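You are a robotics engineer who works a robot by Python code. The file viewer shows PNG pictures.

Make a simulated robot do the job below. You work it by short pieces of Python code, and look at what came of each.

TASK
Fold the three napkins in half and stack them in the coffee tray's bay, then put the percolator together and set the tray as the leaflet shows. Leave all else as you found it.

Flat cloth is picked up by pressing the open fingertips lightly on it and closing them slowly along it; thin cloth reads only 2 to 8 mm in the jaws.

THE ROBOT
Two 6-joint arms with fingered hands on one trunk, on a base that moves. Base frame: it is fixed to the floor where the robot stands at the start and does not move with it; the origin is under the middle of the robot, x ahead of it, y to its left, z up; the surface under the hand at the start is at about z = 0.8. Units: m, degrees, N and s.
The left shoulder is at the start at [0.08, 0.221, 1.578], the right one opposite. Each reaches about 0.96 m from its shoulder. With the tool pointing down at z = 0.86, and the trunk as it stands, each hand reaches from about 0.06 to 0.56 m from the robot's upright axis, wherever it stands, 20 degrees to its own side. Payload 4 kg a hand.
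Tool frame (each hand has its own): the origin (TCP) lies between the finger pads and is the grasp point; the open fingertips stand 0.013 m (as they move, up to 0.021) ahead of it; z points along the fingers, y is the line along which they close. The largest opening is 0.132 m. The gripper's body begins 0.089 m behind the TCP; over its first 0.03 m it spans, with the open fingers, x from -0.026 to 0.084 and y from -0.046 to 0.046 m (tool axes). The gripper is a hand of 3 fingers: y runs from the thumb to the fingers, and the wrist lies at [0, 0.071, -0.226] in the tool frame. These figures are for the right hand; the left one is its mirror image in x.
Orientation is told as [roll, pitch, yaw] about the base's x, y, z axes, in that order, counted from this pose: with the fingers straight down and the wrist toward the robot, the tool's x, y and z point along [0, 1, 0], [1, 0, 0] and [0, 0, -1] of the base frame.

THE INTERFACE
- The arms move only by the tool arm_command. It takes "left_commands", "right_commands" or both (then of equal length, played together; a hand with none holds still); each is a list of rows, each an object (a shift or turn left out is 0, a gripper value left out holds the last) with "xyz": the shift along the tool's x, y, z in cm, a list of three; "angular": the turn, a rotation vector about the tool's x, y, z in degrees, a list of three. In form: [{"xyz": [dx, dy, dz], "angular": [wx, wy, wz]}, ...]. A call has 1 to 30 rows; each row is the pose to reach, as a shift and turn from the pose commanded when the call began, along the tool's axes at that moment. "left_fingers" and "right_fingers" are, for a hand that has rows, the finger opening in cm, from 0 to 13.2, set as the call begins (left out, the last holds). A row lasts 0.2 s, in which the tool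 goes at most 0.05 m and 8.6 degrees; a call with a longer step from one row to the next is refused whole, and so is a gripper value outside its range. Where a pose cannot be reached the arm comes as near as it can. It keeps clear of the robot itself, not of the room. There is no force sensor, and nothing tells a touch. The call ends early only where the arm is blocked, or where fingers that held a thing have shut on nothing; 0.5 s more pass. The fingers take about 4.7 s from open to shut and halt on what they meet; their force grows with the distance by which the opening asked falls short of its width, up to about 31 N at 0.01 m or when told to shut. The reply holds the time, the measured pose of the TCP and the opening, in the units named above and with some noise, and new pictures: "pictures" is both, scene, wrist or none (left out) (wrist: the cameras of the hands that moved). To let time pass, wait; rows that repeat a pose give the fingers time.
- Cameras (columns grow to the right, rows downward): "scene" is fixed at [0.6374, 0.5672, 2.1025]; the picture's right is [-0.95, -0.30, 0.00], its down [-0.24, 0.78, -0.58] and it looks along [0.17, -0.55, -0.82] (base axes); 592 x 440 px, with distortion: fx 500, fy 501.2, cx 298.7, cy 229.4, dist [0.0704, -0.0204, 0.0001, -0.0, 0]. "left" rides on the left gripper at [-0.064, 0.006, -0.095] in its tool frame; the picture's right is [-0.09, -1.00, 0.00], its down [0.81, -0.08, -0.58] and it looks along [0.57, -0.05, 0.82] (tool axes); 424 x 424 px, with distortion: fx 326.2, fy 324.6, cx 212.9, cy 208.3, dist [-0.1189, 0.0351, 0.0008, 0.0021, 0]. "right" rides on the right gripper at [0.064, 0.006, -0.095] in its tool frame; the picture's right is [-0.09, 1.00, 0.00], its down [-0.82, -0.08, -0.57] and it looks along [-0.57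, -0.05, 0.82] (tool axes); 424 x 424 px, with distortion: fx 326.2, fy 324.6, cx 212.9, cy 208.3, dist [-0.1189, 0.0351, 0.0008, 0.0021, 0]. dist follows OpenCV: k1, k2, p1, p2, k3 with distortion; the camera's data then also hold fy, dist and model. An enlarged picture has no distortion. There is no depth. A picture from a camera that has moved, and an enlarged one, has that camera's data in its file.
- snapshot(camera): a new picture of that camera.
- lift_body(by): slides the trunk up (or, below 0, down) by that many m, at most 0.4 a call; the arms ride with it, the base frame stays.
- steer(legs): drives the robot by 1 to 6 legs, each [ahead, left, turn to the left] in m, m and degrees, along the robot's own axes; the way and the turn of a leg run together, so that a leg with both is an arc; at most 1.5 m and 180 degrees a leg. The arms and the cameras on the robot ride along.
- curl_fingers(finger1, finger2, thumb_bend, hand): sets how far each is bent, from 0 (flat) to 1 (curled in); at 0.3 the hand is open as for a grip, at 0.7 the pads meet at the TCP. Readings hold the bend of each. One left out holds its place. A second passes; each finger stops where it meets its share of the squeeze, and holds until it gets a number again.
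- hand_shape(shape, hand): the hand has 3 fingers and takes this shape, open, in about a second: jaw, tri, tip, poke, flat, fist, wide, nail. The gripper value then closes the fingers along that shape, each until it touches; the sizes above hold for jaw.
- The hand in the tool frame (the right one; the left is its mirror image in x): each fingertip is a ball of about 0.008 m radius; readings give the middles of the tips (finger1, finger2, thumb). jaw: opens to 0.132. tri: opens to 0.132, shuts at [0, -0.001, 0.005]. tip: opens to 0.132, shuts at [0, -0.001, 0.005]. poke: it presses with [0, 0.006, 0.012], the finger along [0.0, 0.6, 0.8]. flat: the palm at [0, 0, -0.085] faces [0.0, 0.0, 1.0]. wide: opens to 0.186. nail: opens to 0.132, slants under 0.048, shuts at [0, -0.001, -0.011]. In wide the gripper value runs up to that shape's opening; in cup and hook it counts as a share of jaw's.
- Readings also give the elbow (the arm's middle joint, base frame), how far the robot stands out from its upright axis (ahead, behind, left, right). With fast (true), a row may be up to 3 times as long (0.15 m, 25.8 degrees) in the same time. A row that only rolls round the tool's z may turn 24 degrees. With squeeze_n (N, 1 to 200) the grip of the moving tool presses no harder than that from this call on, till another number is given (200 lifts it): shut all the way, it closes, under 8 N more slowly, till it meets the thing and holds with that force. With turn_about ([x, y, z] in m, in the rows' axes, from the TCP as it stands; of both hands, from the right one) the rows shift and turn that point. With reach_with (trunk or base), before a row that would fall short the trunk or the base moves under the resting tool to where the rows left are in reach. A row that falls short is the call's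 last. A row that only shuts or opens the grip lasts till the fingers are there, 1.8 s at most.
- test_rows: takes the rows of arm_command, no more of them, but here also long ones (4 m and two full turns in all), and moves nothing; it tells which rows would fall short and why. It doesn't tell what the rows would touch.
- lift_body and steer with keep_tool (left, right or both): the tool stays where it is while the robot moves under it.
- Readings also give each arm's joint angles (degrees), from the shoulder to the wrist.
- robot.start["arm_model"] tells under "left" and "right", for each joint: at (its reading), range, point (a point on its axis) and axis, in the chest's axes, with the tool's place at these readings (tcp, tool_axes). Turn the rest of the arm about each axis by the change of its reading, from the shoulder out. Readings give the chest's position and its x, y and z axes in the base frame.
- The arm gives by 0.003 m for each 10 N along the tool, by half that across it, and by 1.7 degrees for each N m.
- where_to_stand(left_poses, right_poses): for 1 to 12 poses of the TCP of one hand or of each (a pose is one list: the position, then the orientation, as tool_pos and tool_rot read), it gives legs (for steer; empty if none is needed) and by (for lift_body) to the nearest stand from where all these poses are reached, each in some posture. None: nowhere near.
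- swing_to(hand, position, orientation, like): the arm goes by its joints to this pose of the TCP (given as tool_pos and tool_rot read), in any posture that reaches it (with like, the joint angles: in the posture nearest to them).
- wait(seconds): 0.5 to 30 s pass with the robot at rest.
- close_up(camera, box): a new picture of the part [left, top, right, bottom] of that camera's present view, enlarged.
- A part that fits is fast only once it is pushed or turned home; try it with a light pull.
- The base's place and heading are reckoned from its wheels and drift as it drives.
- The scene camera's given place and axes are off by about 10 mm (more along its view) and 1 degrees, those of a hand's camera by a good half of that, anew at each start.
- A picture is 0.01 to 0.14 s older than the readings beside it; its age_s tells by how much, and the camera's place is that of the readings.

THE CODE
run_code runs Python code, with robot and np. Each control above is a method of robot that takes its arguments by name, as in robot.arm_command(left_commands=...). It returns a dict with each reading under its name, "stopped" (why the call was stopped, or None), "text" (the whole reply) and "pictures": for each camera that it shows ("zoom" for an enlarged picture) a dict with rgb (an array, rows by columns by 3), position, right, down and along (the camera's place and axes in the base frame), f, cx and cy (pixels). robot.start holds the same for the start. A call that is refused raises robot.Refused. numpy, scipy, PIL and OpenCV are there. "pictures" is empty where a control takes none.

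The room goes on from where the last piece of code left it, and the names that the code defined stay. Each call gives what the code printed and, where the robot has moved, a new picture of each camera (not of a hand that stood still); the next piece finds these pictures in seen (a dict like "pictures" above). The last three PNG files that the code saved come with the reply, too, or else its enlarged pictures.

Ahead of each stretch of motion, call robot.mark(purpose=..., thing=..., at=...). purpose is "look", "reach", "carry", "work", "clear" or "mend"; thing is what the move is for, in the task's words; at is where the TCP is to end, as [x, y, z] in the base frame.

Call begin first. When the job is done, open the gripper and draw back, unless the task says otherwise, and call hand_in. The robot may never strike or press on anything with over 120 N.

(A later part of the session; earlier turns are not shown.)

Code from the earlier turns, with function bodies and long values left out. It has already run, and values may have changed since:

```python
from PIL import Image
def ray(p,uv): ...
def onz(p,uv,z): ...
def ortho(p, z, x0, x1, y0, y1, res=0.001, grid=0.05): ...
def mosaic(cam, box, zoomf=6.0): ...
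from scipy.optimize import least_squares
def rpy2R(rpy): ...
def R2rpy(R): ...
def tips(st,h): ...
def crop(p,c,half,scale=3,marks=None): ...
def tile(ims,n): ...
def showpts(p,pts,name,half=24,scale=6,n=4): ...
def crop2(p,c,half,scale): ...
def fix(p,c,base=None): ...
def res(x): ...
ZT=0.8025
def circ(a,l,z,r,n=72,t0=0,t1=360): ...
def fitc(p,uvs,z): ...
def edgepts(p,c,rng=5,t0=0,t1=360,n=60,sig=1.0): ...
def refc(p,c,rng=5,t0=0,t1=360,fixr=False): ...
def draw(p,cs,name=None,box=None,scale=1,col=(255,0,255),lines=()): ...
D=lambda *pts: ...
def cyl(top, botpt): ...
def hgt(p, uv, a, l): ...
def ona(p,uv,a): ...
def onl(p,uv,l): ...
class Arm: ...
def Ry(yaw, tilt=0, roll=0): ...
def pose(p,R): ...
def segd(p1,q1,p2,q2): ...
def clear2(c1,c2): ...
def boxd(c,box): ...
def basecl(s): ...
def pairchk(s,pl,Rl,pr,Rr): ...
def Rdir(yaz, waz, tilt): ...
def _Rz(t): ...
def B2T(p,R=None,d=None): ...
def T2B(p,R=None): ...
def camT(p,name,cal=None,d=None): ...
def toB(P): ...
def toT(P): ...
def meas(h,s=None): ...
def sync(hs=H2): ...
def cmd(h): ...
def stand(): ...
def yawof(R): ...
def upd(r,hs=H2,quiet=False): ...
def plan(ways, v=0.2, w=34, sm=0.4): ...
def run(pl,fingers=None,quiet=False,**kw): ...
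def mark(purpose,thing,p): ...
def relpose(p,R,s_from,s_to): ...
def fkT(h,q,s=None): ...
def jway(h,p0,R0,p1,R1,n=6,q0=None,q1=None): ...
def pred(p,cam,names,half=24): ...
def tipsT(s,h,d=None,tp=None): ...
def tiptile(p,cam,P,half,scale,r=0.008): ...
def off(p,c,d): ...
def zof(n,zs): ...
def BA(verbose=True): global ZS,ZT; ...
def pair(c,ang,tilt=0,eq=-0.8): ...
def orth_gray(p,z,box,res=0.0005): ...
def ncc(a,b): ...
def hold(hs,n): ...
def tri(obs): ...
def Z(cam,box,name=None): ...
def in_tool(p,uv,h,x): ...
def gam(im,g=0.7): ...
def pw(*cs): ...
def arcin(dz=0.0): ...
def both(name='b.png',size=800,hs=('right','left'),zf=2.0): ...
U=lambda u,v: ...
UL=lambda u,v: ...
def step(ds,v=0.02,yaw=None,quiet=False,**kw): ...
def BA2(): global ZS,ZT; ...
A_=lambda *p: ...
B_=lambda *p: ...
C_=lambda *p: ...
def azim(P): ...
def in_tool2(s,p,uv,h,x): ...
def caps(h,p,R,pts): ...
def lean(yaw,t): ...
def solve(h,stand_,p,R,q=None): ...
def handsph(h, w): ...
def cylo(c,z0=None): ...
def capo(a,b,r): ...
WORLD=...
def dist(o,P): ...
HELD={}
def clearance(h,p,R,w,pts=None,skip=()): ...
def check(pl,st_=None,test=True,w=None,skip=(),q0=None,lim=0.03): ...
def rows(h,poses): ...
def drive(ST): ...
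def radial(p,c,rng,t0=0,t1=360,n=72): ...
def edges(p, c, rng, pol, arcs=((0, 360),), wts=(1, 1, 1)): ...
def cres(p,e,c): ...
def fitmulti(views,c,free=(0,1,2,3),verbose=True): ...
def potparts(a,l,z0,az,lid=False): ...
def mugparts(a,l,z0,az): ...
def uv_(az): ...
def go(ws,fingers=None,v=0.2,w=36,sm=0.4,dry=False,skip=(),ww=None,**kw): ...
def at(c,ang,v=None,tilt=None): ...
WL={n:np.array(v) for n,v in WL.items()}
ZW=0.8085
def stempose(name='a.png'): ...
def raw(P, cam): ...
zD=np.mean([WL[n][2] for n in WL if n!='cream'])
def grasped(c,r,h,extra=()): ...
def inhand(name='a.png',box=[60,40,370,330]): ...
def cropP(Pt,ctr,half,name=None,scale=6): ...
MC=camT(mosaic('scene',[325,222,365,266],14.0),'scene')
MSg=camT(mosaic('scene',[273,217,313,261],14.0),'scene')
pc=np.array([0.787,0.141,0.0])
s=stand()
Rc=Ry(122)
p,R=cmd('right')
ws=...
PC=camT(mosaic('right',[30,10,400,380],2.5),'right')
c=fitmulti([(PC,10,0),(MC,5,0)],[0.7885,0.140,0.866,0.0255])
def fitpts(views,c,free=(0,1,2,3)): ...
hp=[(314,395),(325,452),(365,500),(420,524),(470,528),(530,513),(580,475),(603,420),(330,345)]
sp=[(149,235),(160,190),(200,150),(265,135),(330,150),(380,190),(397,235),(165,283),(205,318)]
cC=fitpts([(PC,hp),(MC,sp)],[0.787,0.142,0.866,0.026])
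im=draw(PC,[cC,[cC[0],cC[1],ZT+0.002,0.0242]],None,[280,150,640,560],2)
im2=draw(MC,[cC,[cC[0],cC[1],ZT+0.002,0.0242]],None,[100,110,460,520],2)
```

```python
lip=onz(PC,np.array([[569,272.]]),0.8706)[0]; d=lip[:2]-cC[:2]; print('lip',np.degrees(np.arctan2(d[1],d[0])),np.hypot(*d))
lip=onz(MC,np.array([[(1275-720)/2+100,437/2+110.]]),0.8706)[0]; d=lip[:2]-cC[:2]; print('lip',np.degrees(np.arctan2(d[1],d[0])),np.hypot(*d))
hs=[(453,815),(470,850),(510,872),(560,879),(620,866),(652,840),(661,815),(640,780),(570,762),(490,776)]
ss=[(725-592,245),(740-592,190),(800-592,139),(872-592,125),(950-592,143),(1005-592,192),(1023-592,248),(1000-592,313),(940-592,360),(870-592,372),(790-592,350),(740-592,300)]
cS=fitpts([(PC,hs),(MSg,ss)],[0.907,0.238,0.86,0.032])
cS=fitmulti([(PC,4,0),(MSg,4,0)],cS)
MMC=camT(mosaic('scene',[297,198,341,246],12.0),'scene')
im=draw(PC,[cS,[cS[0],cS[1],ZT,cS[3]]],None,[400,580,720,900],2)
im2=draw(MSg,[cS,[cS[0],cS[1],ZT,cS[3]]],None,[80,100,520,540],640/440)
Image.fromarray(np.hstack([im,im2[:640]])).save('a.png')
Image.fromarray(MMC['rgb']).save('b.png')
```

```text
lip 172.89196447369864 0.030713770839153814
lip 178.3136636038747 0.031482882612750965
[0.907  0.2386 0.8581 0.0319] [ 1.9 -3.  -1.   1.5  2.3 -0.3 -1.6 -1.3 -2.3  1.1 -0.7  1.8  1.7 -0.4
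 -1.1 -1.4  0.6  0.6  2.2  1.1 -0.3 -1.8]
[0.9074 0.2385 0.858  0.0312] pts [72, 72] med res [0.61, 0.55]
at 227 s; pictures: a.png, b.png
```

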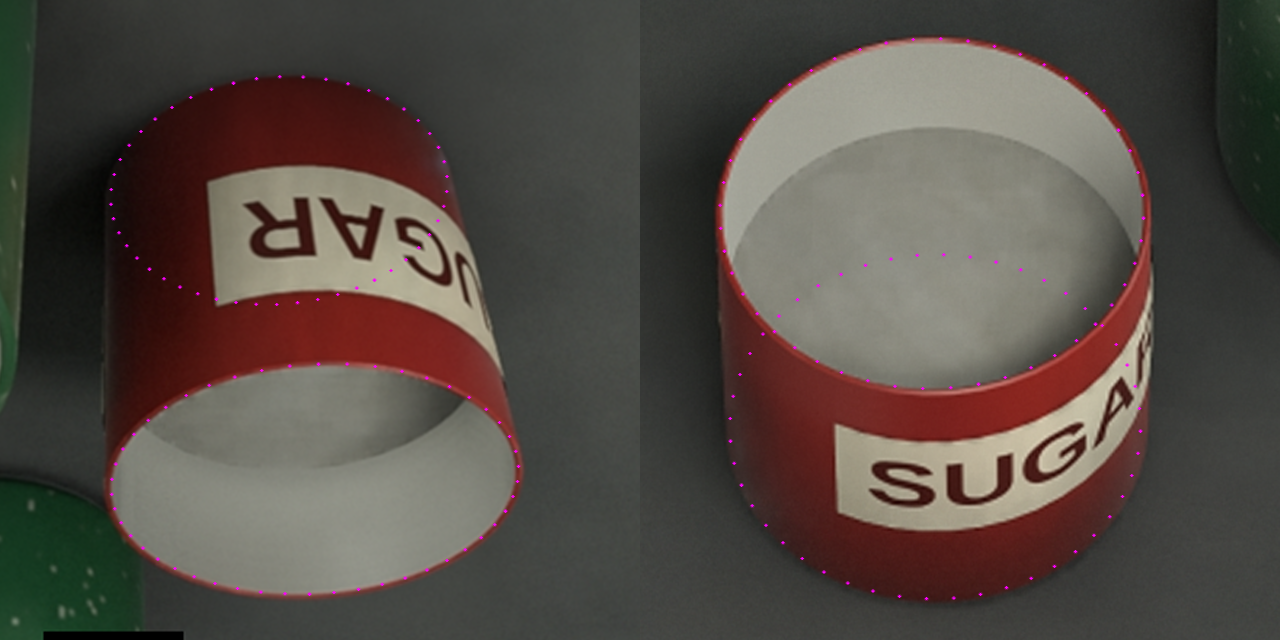

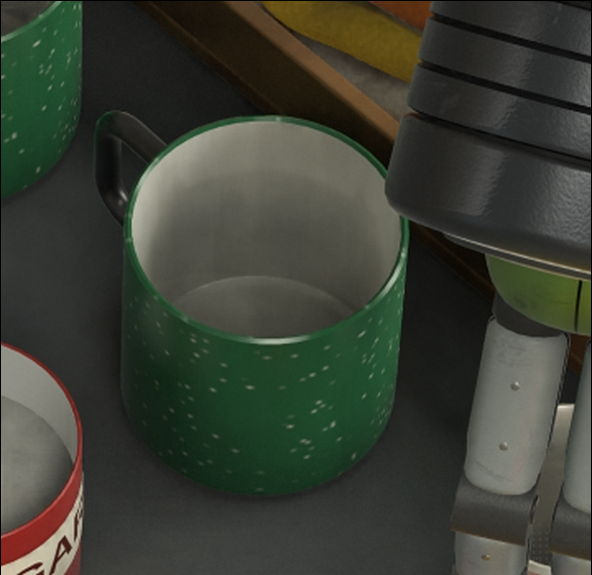

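```python
WORLD['sugar']=[('c',0.9072,0.2386,0.0319,ZT,0.858)]
WORLD['cream']=[('c',cC[0],cC[1],0.026,ZT,0.8706)]
pg=np.array([cC[0],cC[1]-0.0004,0.852])-0.0005*Rc[:,1]
r=go([(pg+[0,0,0.028],Rc),(pg,Rc)],v=0.07)
r=run(hold(['right'],2),fingers=3.0,squeeze_n=16)
P=camT(mosaic('right',[30,10,400,380],2.5),'right')
draw(P,[cC,[cC[0],cC[1],ZT+0.002,0.024]],'a.png')
```

```text
right rows 5 joint margin 7@0 ik 0.0000 dq 2 q [  -8.   -5.  104.  -40. -103.  -88.] | near: tray 21mm@4, napkins 29mm@4, cream 10mm@1, slid 28mm@4
['every row is in reach']
right t=228.8 [0.787  0.1429 0.8519] yaw 121.8 err mm [ 0.1  0.3 -0.1] deg [-0.2 -0.   0.2] w 0.0707 tips [[0.0123, 0.0422, 0.005], [-0.0125, 0.0438, 0.0058], [0.0004, -0.0453, 0.0037]]
right t=230.0 [0.7871 0.1429 0.8516] yaw 121.8 err mm [ 0.1  0.2 -0.4] deg [-0.2 -0.   0.2] w 0.0442 tips [[0.0122, 0.0298, 0.0051], [-0.0123, 0.0309, 0.0055], [0.0005, -0.0291, 0.0029]]
at 230 s; pictures: scene, right, a.png
```

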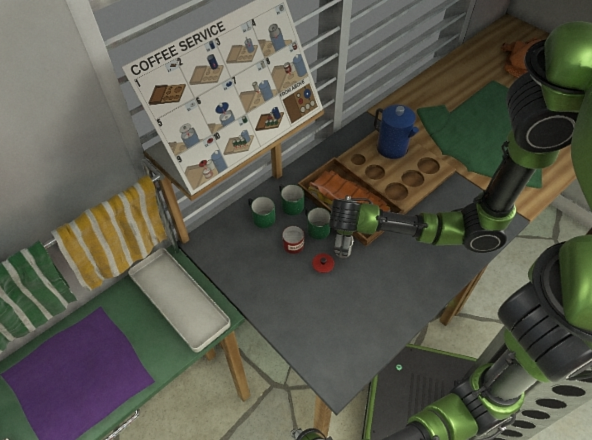

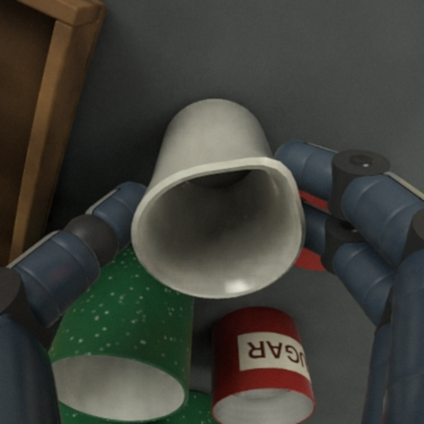

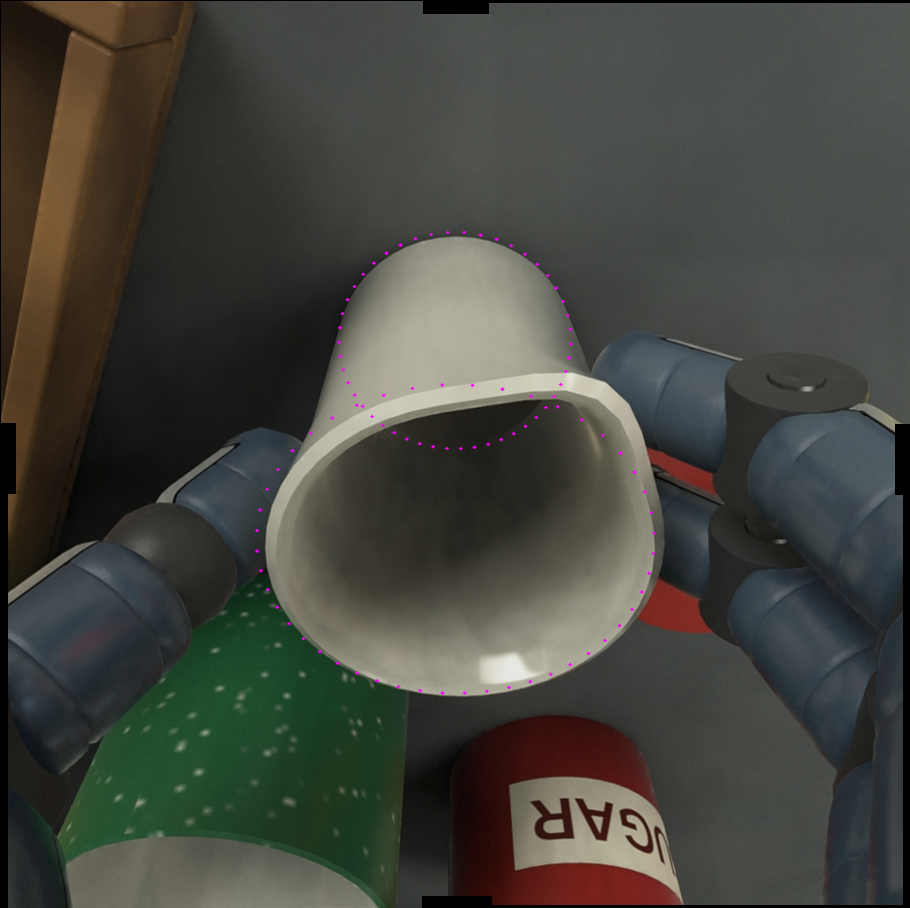

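```python
PC1=P
WORLD.pop('cream',None)
cb=np.array([cC[0],cC[1],ZT])
grasped(cb,0.0245,0.07)
wc=WL['cream']; print(wc)
tgt=np.array([wc[0],wc[1],zD+0.006])
ws=[at(cb+[0,0,0.03],0,0.12),at([0.797,0.125,0.872],1.5),at([0.87,0.02,0.895],3),at([0.975,-0.115,0.888],3),at([tgt[0]-0.002,tgt[1]+0.002,0.858],3),at(tgt,3,0.07)]
pl=go(ws,dry=True,skip=('table',))
```

```text
[ 1.00517067 -0.15242788  0.82024045  0.02572269]
right rows 16 joint margin 7@2 ik 0.0000 dq 6 q [  42.   15.   84.  -30.  -72. -130.] | near: tray 6mm@15, napkins 22mm@4, slid 19mm@0, pot 27mm@15
['every row is in reach']
at 230 s; pictures: scene
```

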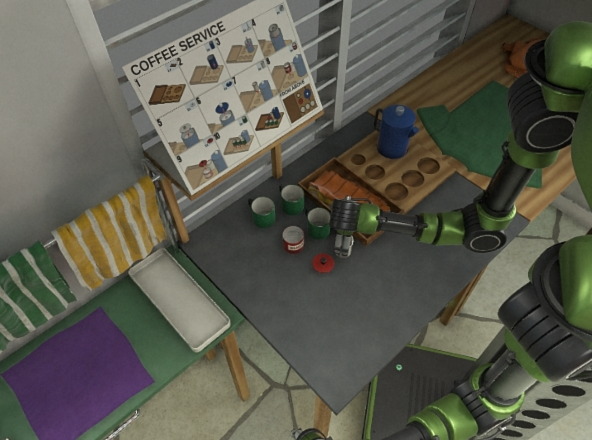

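```python
mark('carry','creamer',at([tgt[0],tgt[1],ZW],3)[0])
r=go(ws,skip=('table',))
P,ob=inhand(box=[110,40,330,260])
print(ob)
im=draw(P,[[ob[0],ob[1],ob[2]+0.002,0.024],[wc[0],wc[1],zD,wc[3]]])
Image.fromarray(gam(im)).save('a.png')
Sp=camT(mosaic('scene',[338,128,382,178],12.0),'scene')
draw(Sp,[[ob[0],ob[1],ob[2]+0.002,0.024],[wc[0],wc[1],zD,wc[3]]],'b.png')
```

```text
right rows 16 joint margin 7@2 ik 0.0000 dq 6 q [  42.   15.   84.  -30.  -72. -130.] | near: tray 6mm@15, napkins 22mm@4, slid 19mm@0, pot 27mm@15
['every row is in reach']
right t=234.5 [ 1.0058 -0.1523  0.8775] yaw 124.5 err mm [0.2 0.7 0.2] deg [ 0.1 -0.1  0.3] w 0.0441 tips [[0.0122, 0.0298, 0.0051], [-0.0123, 0.0309, 0.0055], [0.0005, -0.0291, 0.0029]]
[ 1.00552364 -0.15174223  0.82648301]
at 235 s; pictures: scene, right, a.png, b.png
```

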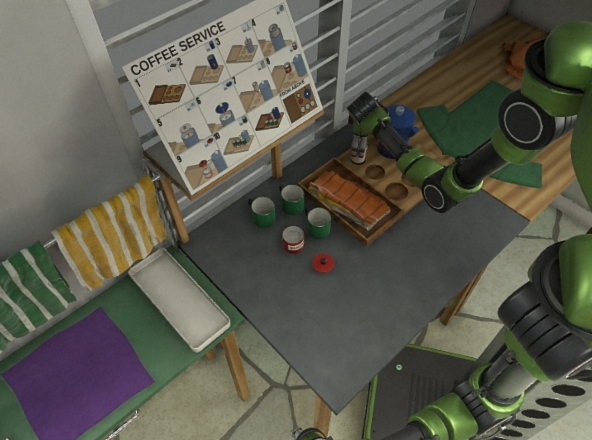

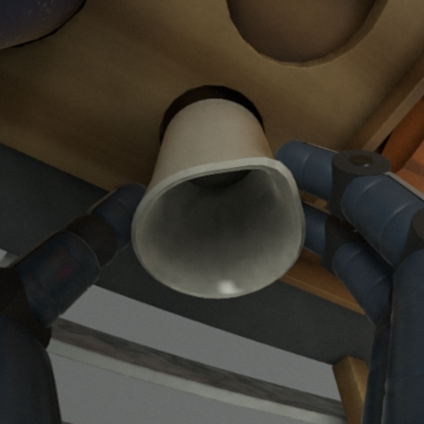

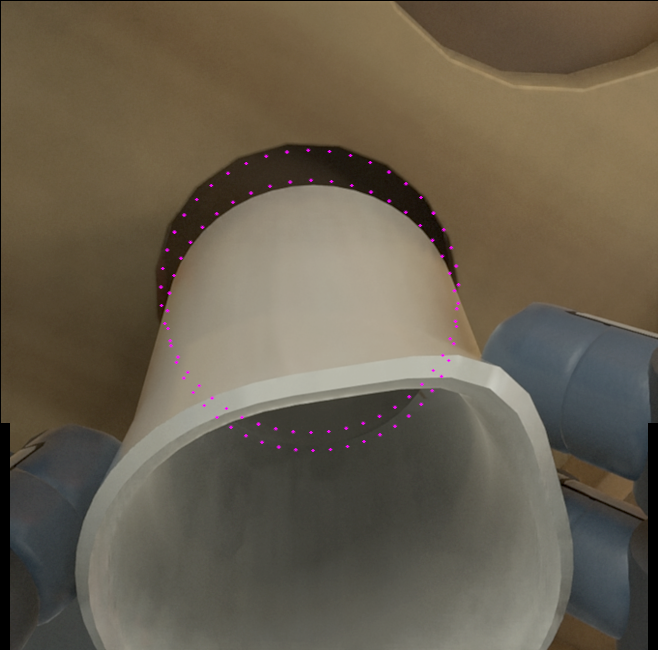

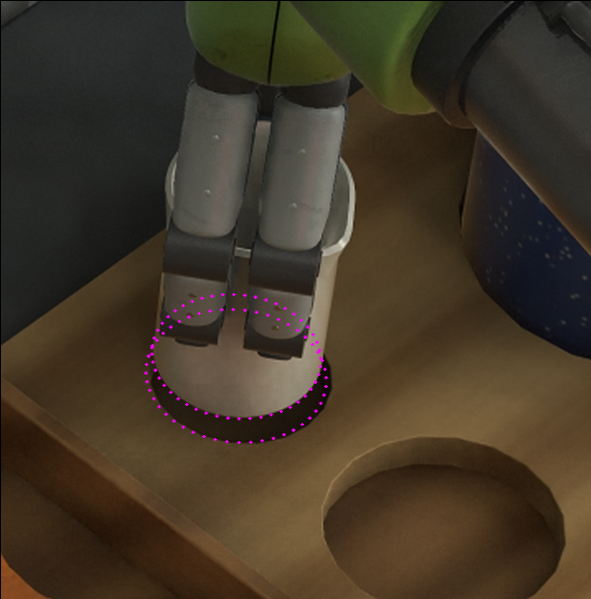

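```python
t2=tgt+[-0.0007,-0.0012,0]
r=go([at([t2[0],t2[1],zD+0.002],3),at([t2[0],t2[1],ZW-0.0005],3)],v=0.025,skip=('tray','table'))
P,ob=inhand(box=[110,40,330,260])
print(ob)
im=draw(P,[[wc[0],wc[1],zD,wc[3]]])
Image.fromarray(gam(im)).save('a.png')
Sp=camT(mosaic('scene',[338,128,382,178],12.0),'scene')
draw(Sp,[],'b.png')
```

```text
right rows 6 joint margin 42@0 ik 0.0000 dq 1 q [  42.   15.   81.  -30.  -69. -129.] | near: pot 22mm@5
['every row is in reach']
right t=236.1 [ 1.0051 -0.1542  0.8593] yaw 124.6 err mm [0.3 0.  0.3] deg [ 0.1 -0.   0.2] w 0.0442 tips [[0.0122, 0.0298, 0.0051], [-0.0123, 0.0309, 0.0055], [0.0005, -0.0291, 0.0029]]
[ 1.00477831 -0.15366141  0.80828288]
at 236 s; pictures: scene, right, a.png, b.png
```

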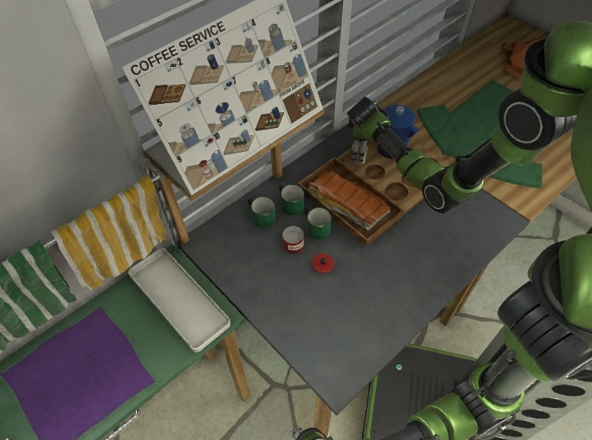

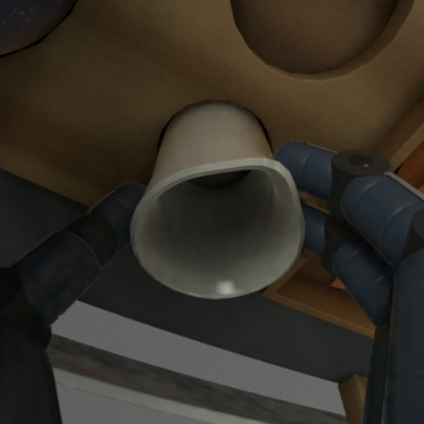

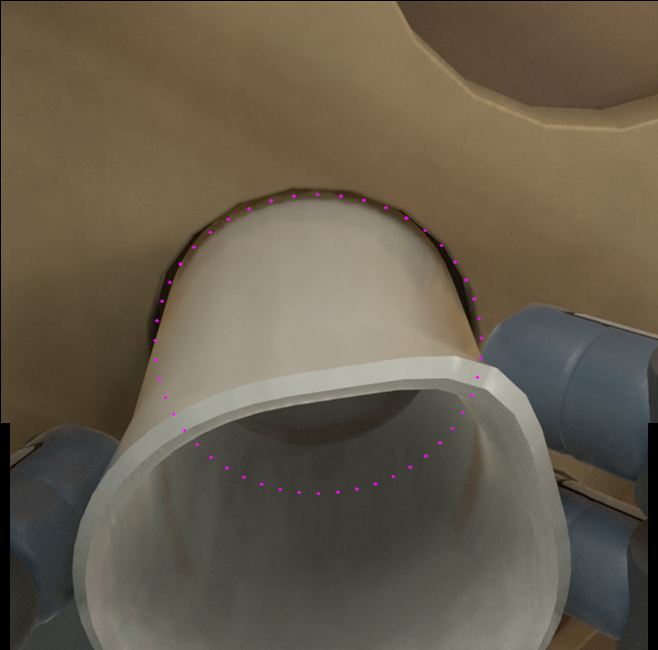

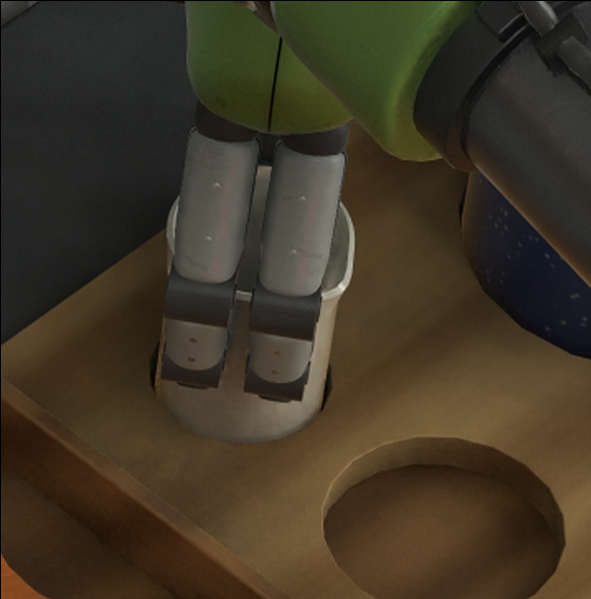

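```python
HELD.clear()
WORLD['cream']=[('c',t2[0],t2[1],0.026,ZW,0.8785)]
p,R=cmd('right')
mark('clear','creamer',[p[0],p[1],0.91])
r=run(hold(['right'],2),fingers=6.6)
def cylaz(Pt,uv,c,rr):
    A=onz(Pt,np.array([uv],float),0.9)[0]; B=onz(Pt,np.array([uv],float),0.8)[0]; d=B-A
    o=A[:2]-c[:2]; a_=d[:2]@d[:2]; b_=2*o@d[:2]; c_=o@o-rr*rr; t=(-b_-np.sqrt(b_*b_-4*a_*c_))/(2*a_); X=A+t*d
    return np.degrees(np.arctan2(X[1]-c[1],X[0]-c[0]))%360,X[2]
print(cylaz(MSg,(807-592,420),np.array([0.9072,0.2386]),0.032),cylaz(PC,(506,700),np.array([0.9072,0.2386]),0.032))
Rs=Ry(135); ps=np.array([0.9072,0.2386])
ws=[([p[0],p[1],0.905],R,0.12),([0.98,-0.11,0.93],Ry(126)),([0.905,0.05,0.94],Ry(131)),([0.90,0.20,0.925],Ry(135)),([ps[0],ps[1],0.888],Rs,0.1)]
pl=go(ws,fingers=8.4,dry=True)
```

```text
right t=237.4 [ 1.0052 -0.1543  0.8594] yaw 124.6 err mm [ 0.3 -0.   0.4] deg [ 0.1 -0.1  0.2] w 0.0645 tips [[0.0116, 0.0412, 0.0046], [-0.0121, 0.0402, 0.0052], [0.0002, -0.0413, 0.004]]
(np.float64(110.68897991490411), np.float64(0.8338085843889927)) (np.float64(235.7061848285387), np.float64(0.8336601421792158))
right rows 17 joint margin 16@12 ik 0.0000 dq 5 q [ -7.  16.  83. -40. -95. -99.] | near: shelf 19mm@6, tray 22mm@0, sugar 23mm@16, pot 23mm@0, cream 17mm@0
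['every row is in reach']
at 237 s; pictures: scene, right
```

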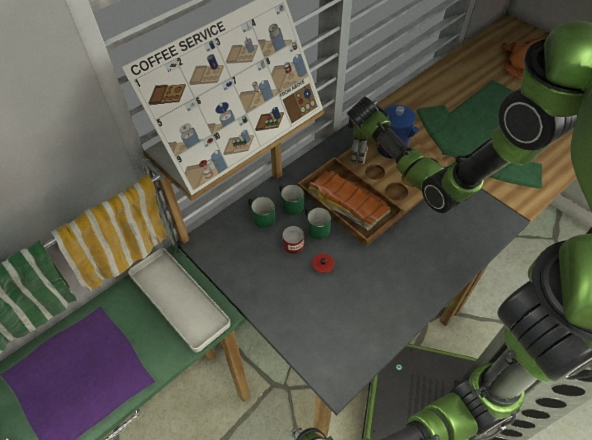

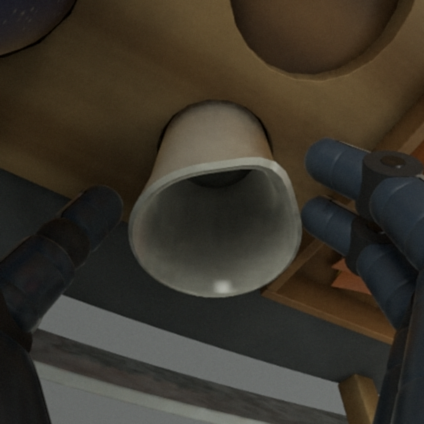

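```python
Rs=Ry(131)
p,R=cmd('right')
ws=[([p[0],p[1],0.905],R,0.12),([0.96,-0.125,0.922],Ry(126)),([0.885,0.02,0.925],Ry(129)),([0.89,0.19,0.918],Ry(131)),([ps[0],ps[1],0.885],Rs,0.1)]
pl=go(ws,fingers=8.4,dry=True)
```

```text
right rows 17 joint margin 14@12 ik 0.0000 dq 7 q [ -7.  17.  82. -40. -97. -96.] | near: tray 22mm@0, mugC 24mm@14, sugar 20mm@16, pot 23mm@0, cream 16mm@2
['every row is in reach']
at 237 s; pictures: scene
```

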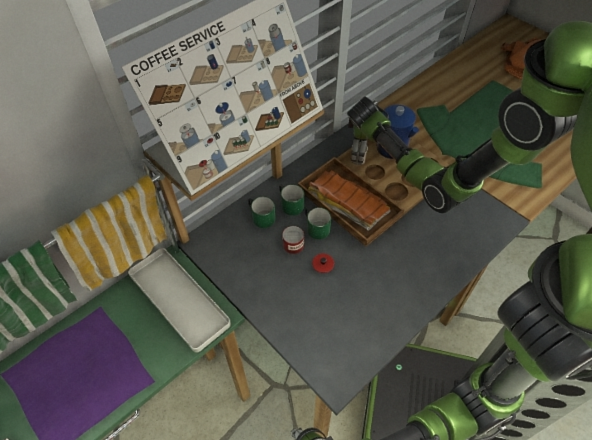

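```python
pg=np.array([ps[0],ps[1]-0.0005,0.845])-0.0005*Rs[:,1]
ws=[([p[0],p[1],0.905],R,0.12),([0.96,-0.125,0.922],Ry(126)),([0.885,0.02,0.925],Ry(129)),([0.89,0.19,0.92],Ry(131)),(pg+[0,0,0.042],Rs,0.12),(pg,Rs,0.08)]
mark('reach','sugar bowl',pg)
r=go(ws,fingers=8.4)
PS=camT(mosaic('right',[0,10,424,424],2.4),'right')
c=fitmulti([(PS,8,0),(MSg,4,0)],[ps[0],ps[1],0.858,0.0312])
draw(PS,[c,[c[0],c[1],ZT,0.0318],[1.043,0.241,0.872,0.036],[1.017,0.14,0.872,0.036]],'a.png')
```

```text
right rows 19 joint margin 14@12 ik 0.0000 dq 7 q [ -7.  17.  75. -40. -92. -91.] | near: tray 22mm@0, mugC 25mm@13, sugar 11mm@16, pot 23mm@0, cream 16mm@2
['every row is in reach']
right t=242.2 [0.9071 0.2387 0.8452] yaw 130.9 err mm [-0.4  1.   0.2] deg [ 0.1 -0.1  0.1] w 0.0815 tips [[0.0118, 0.0498, 0.0056], [-0.0119, 0.0504, 0.0052], [0.0005, -0.0498, 0.0043]]
[0.9078 0.2384 0.8578 0.0312] pts [72, 72] med res [0.54, 1.13]
at 242 s; pictures: scene, right, a.png
```

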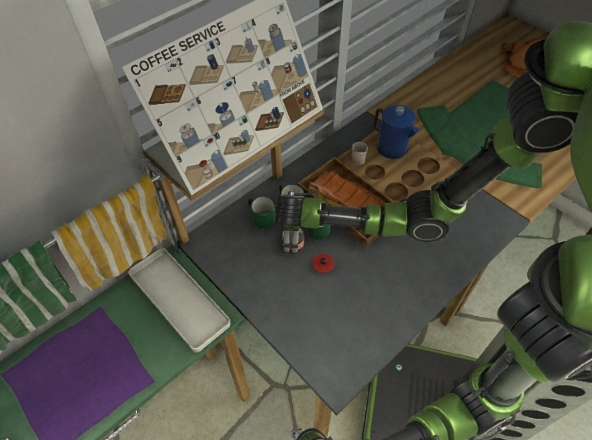

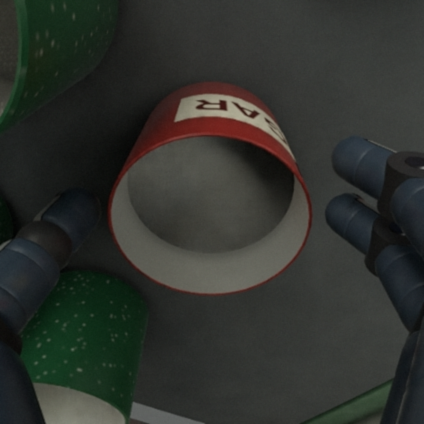

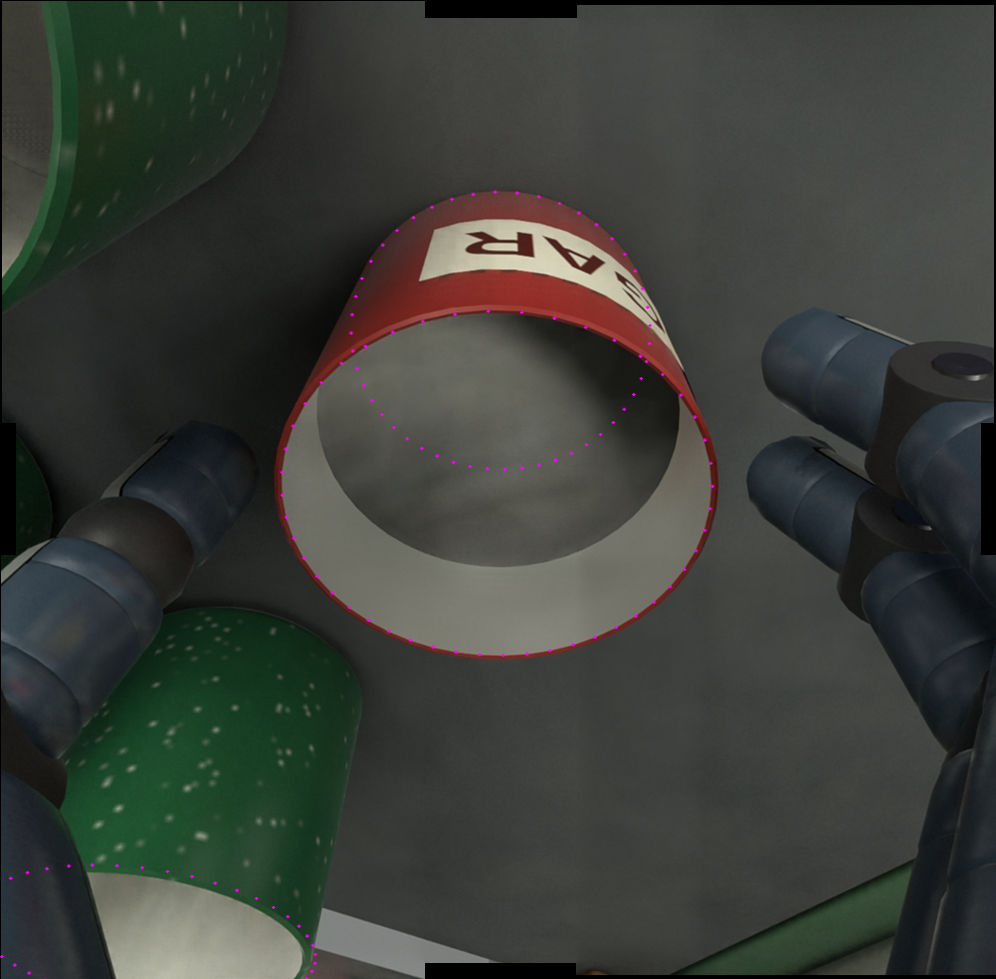

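```python
r=run(hold(['right'],2),fingers=4.8,squeeze_n=15)
P=camT(mosaic('right',[60,40,370,330],3.0),'right')
c2=fitmulti([(P,10,0)],c,free=(0,1))
draw(P,[c2,[c[0],c[1],ZT,0.0318]],'a.png')
WORLD.pop('sugar',None)
cb=np.array([c[0],c[1],ZT])
grasped(cb,0.032,0.058)
wc=WL['sugar']; print(wc)
tgt=np.array([wc[0]-0.0005,wc[1]-0.001,zD+0.006])
ws=[at(cb+[0,0,0.045],0,0.12),at([0.90,0.228,0.885],0),at([0.885,0.15,0.903],1),at([0.885,0.02,0.90],3),at([0.915,-0.12,0.885],5),at([tgt[0]-0.001,tgt[1]+0.002,0.855],5),at(tgt,5,0.07)]
pl=go(ws,dry=True,skip=('table',))
```

```text
right t=243.4 [0.9077 0.2381 0.8451] yaw 130.9 err mm [0.1 0.4 0.1] deg [ 0.  -0.1  0.1] w 0.0568 tips [[0.0118, 0.0376, 0.0046], [-0.012, 0.0372, 0.0044], [0.0003, -0.0358, 0.0025]]
[0.9069 0.2395 0.8578 0.0312] pts [72] med res [0.23]
[ 0.92713485 -0.15259294  0.82024045  0.033696  ]
right rows 17 joint margin 12@4 ik 0.0000 dq 7 q [  45.    1.  100.  -22.  -68. -145.] | near: tray 6mm@16, mugC 14mm@3, pot 24mm@16, cream 20mm@16
['every row is in reach']
at 243 s; pictures: scene, right, a.png
```

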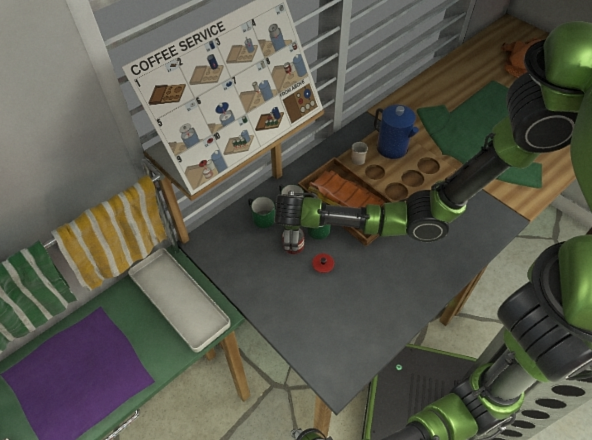

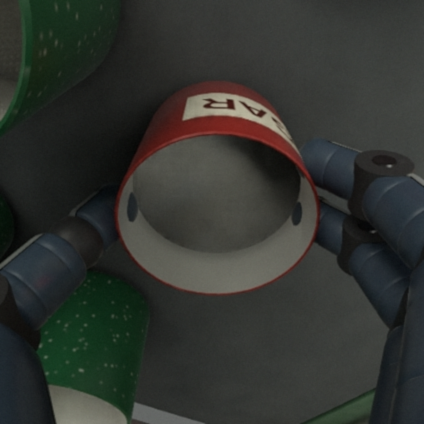

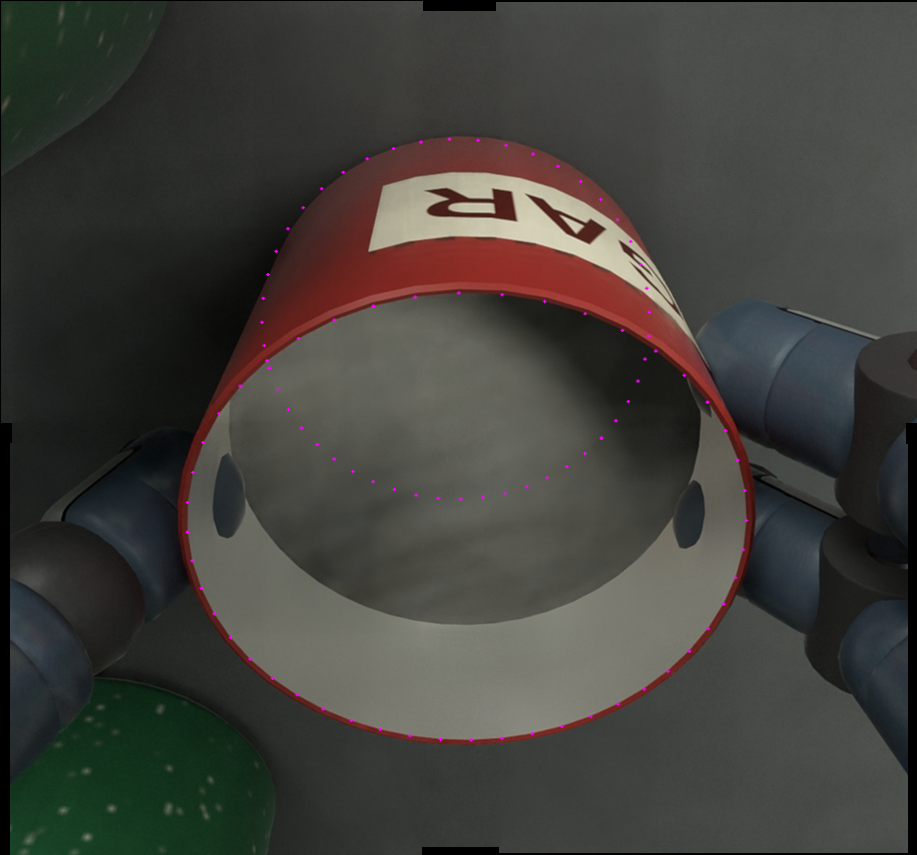

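```python
cb=np.array([c2[0]+0.0002,c2[1]-0.0002,ZT])
grasped(cb,0.032,0.058)
ws=[at(cb+[0,0,0.05],0,0.12),at([0.902,0.232,0.888],0),at([0.885,0.16,0.908],1),at([0.885,0.02,0.903],3),at([0.915,-0.12,0.885],5),at([tgt[0]-0.001,tgt[1]+0.002,0.855],5),at(tgt,5,0.07)]
mark('carry','sugar bowl',at([tgt[0],tgt[1],ZW],5)[0])
r=go(ws,skip=('table',))
P,ob=inhand(box=[80,30,350,310])
c3=fitmulti([(P,10,0)],[ob[0],ob[1],ob[2]+0.0572,0.0312],free=(0,1))
print(ob)
im=draw(P,[c3,[ob[0],ob[1],ob[2],0.0318],[wc[0],wc[1],zD,wc[3]]])
Image.fromarray(gam(im)).save('a.png')
Sp=camT(mosaic('scene',[352,140,398,190],12.0),'scene')
draw(Sp,[[ob[0],ob[1],ob[2],0.0318],[wc[0],wc[1],zD,wc[3]]],'b.png')
```

```text
right rows 18 joint margin 11@4 ik 0.0000 dq 7 q [  45.    1.  100.  -22.  -68. -145.] | near: tray 6mm@17, mugC 21mm@3, pot 23mm@17, cream 20mm@17
['every row is in reach']
right t=248.0 [ 0.9277 -0.155   0.8708] yaw 135.8 err mm [ 0.4 -0.3  0. ] deg [-0.1  0.3  0.1] w 0.0567 tips [[0.0122, 0.0369, 0.0052], [-0.012, 0.0372, 0.0044], [0.0003, -0.0358, 0.0025]]
[ 0.9268 -0.1537  0.8835  0.0312] pts [72] med res [0.36]
[ 0.92681275 -0.15397575  0.82628512]
at 248 s; pictures: scene, right, a.png, b.png
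```

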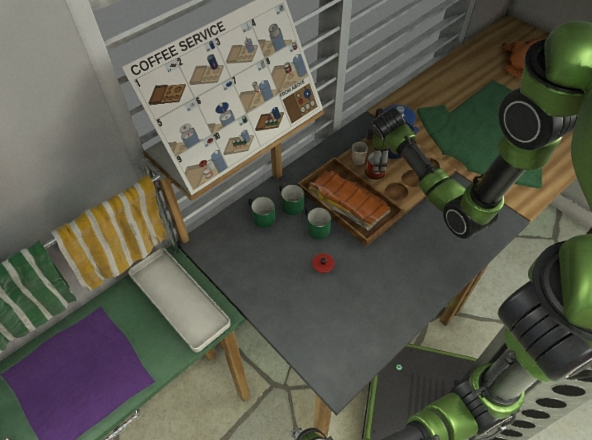

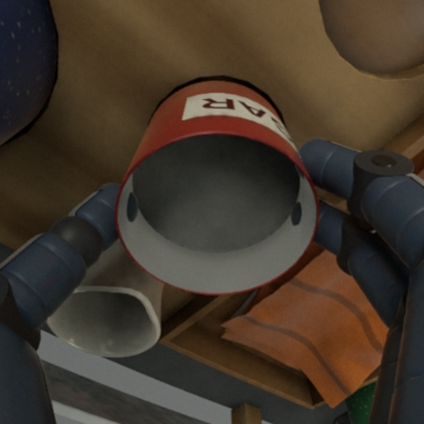

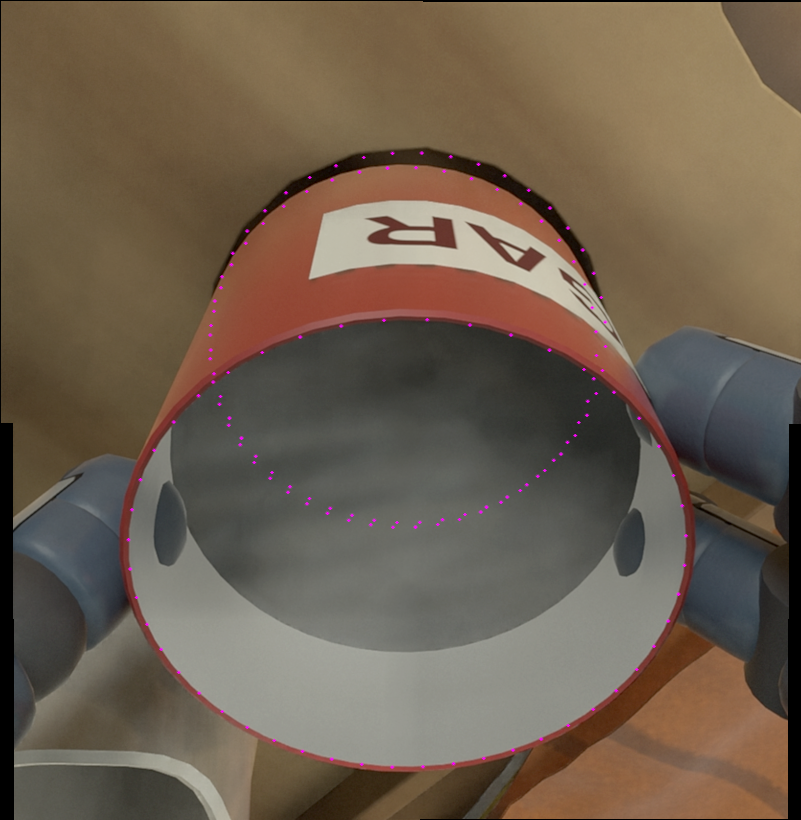

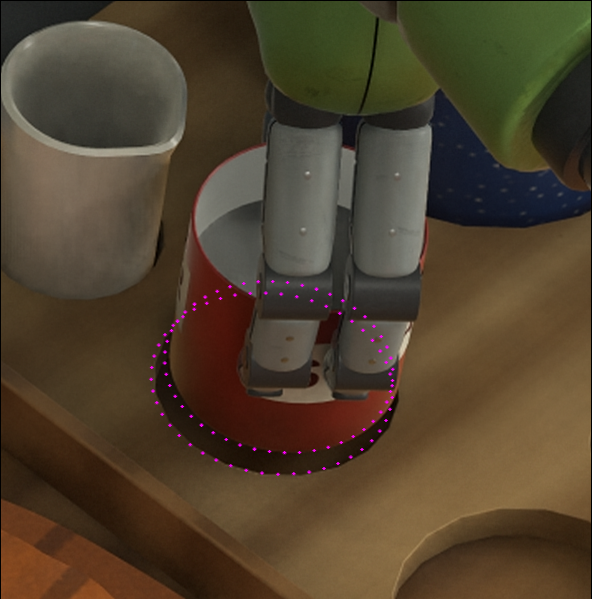

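```python
t2=tgt+[0.0002,0.0011,0]
r=go([at([t2[0],t2[1],zD+0.002],5),at([t2[0],t2[1],ZW-0.0008],5)],v=0.025,skip=('tray','table'))
P,ob=inhand(box=[80,30,350,310])
c3=fitmulti([(P,10,0)],[ob[0],ob[1],ob[2]+0.0572,0.0312],free=(0,1,2))
print(ob)
im=draw(P,[c3,[wc[0],wc[1],zD,wc[3]]])
Image.fromarray(gam(im)).save('a.png')
Sp=camT(mosaic('scene',[352,140,398,190],12.0),'scene')
draw(Sp,[],'b.png')
```

```text
right rows 6 joint margin 28@0 ik 0.0000 dq 1 q [  45.    1.   97.  -23.  -65. -143.] | near: pot 24mm@0, cream 18mm@5
['every row is in reach']
right t=249.4 [ 0.9277 -0.1536  0.8531] yaw 135.8 err mm [0.2 0.  0.9] deg [-0.1  0.3  0.1] w 0.0567 tips [[0.0122, 0.0369, 0.0052], [-0.012, 0.0372, 0.0044], [0.0003, -0.0358, 0.0025]]
[ 0.9269 -0.1526  0.8659  0.0312] pts [72] med res [0.25]
[ 0.92683527 -0.15258669  0.80858512]
at 249 s; pictures: scene, right, a.png, b.png
```

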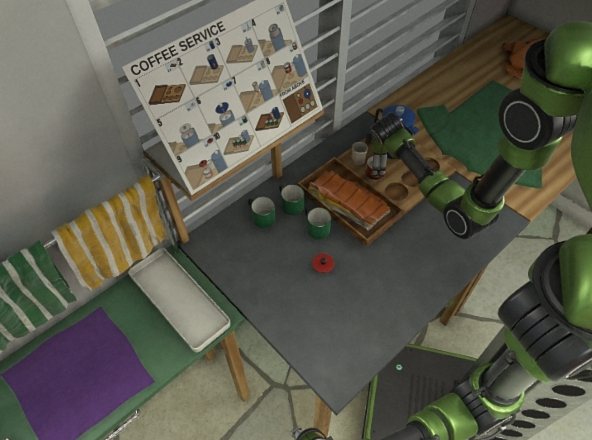

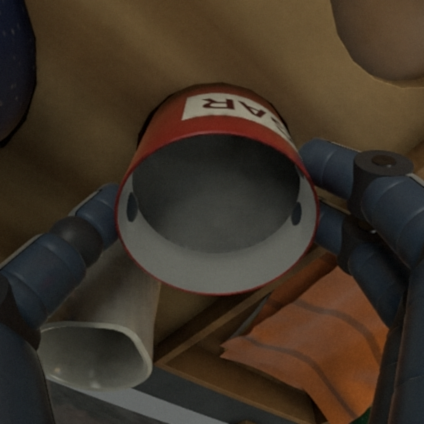

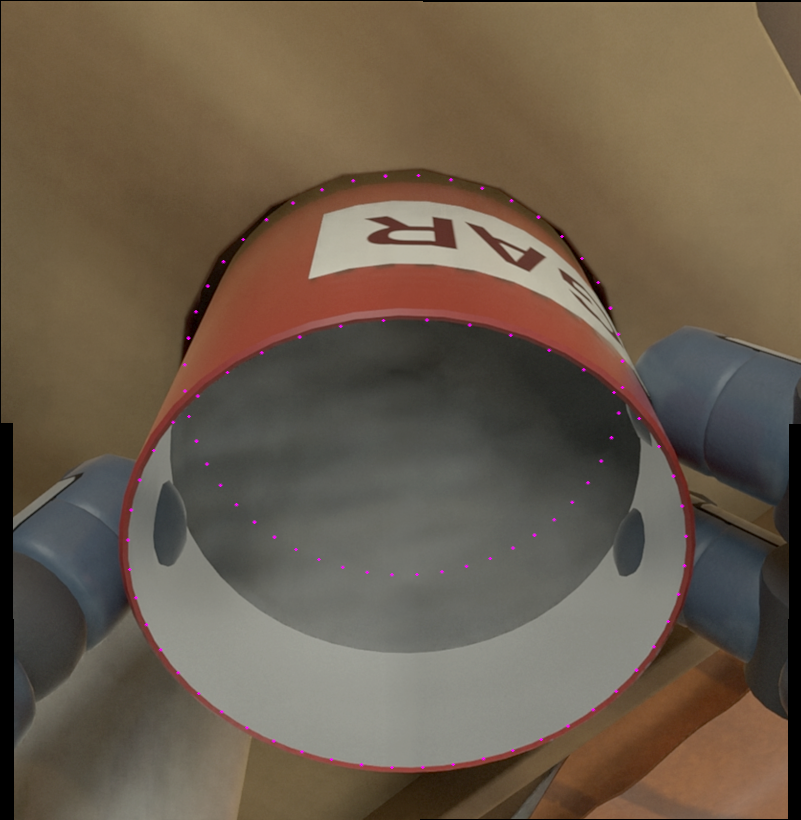

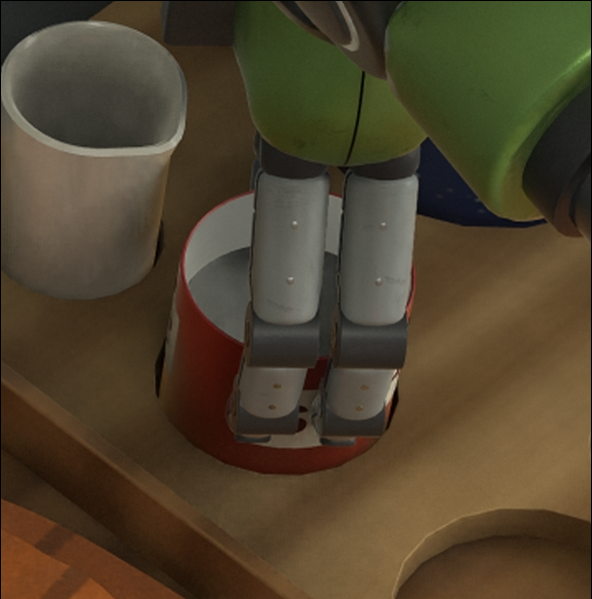

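```python
HELD.clear()
p,R=cmd('right')
mark('clear','sugar bowl',[p[0],p[1],0.90])
r=run(hold(['right'],2),fingers=7.6)
P,ob=inhand(box=[80,30,350,310])
cSW=fitmulti([(P,12,0)],c3,free=(0,1,2))
WORLD['sugar']=[('c',cSW[0],cSW[1],0.032,ZW,0.866)]
MSL=camT(mosaic('scene',[305,246,341,280],16.0),'scene')
im=draw(MSL,[[0.795,0.219,0.808,0.033],[0.795,0.219,0.822,0.0085]])
im2=draw(PC,[[0.795,0.219,0.808,0.033],[0.795,0.219,0.822,0.0085]],None,[550,300,820,560],im.shape[0]/260)
Image.fromarray(np.hstack([im[:im2.shape[0]],im2[:im.shape[0]]])).save('a.png')
```

```text
right t=250.8 [ 0.9271 -0.1533  0.8524] yaw 135.8 err mm [-0.4  0.3  0.2] deg [-0.1  0.3  0.1] w 0.0746 tips [[0.0119, 0.0456, 0.005], [-0.0118, 0.0459, 0.0051], [-0.0002, -0.0464, 0.0046]]
[ 0.9262 -0.1521  0.8658  0.0312] pts [72] med res [0.18]
at 251 s; pictures: scene, right, a.png
```

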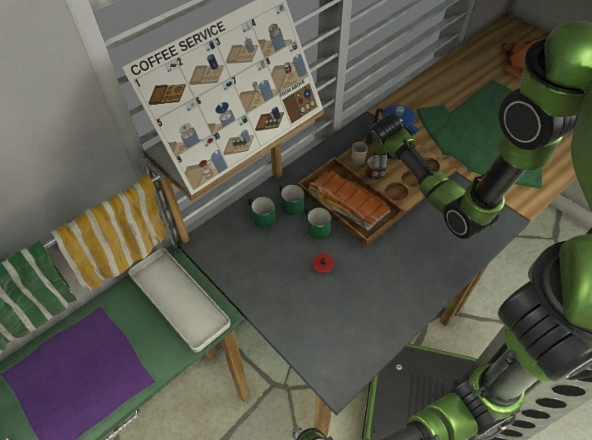

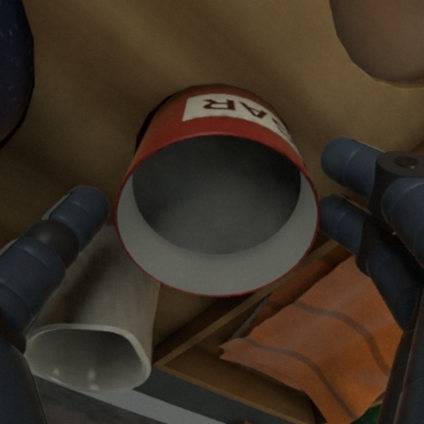

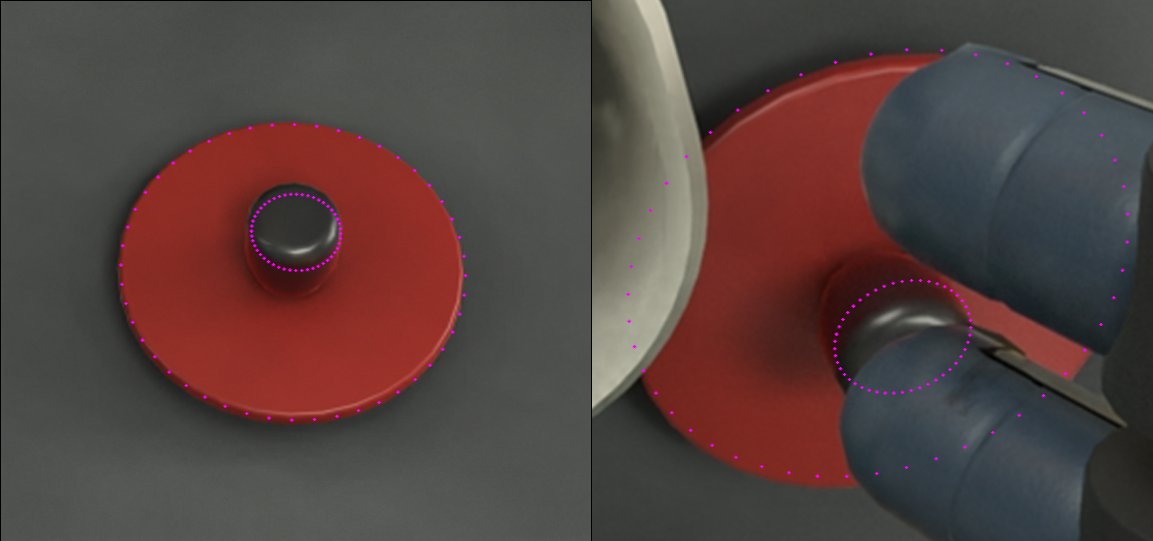

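```python
Rk=Ry(135); pk=np.array([0.7955,0.2195])
p,R=cmd('right')
ws=[([p[0],p[1],0.895],R,0.12),([0.905,-0.115,0.912],Ry(135.5)),([0.83,0.05,0.912],Ry(135)),([0.799,0.195,0.885],Ry(135)),([pk[0],pk[1],0.853],Rk,0.1)]
pl=go(ws,dry=True)
```

```text
right rows 16 joint margin 14@12 ik 0.0000 dq 7 q [ -16.    2.   96.  -40. -100.  -91.] | near: tray 21mm@0, mugC 19mm@11, pot 22mm@0, cream 19mm@0, sugar 5mm@0
['every row is in reach']
at 251 s; pictures: scene
```

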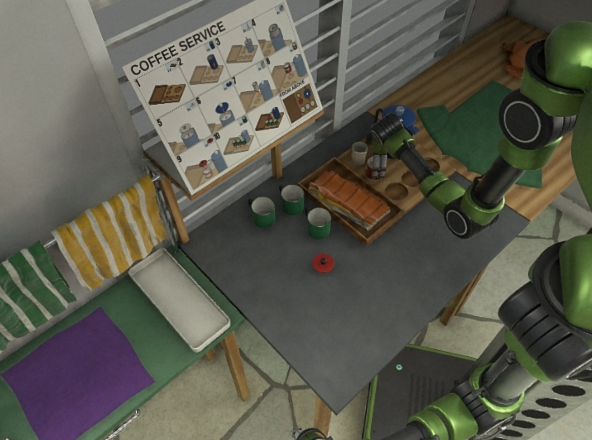

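```python
mark('reach','sugar bowl lid',[pk[0],pk[1],0.825])
r=go(ws)
PK=camT(mosaic('right',[0,30,424,424],2.4),'right')
c=fitmulti([(PK,8,0),(MSL,6,0)],[pk[0],pk[1],0.808,0.033])
draw(PK,[c,[c[0],c[1],0.824,0.009],[c[0],c[1],0.812,0.009],[0.894,0.143,0.872,0.036]],'a.png')
```

```text
right rows 16 joint margin 14@12 ik 0.0000 dq 7 q [ -16.    2.   96.  -40. -100.  -91.] | near: tray 21mm@0, mugC 19mm@11, pot 22mm@0, cream 19mm@0, sugar 5mm@0
['every row is in reach']
right t=255.3 [0.795  0.2197 0.853 ] yaw 135.3 err mm [-0.5  0.2  0. ] deg [ 0.1  0.2 -0.3] w 0.0746 tips [[0.0119, 0.0456, 0.005], [-0.0118, 0.0459, 0.0051], [-0.0002, -0.0464, 0.0046]]
[0.7957 0.2191 0.8084 0.0329] pts [72, 72] med res [1.44, 0.57]
at 255 s; pictures: scene, right, a.png
```

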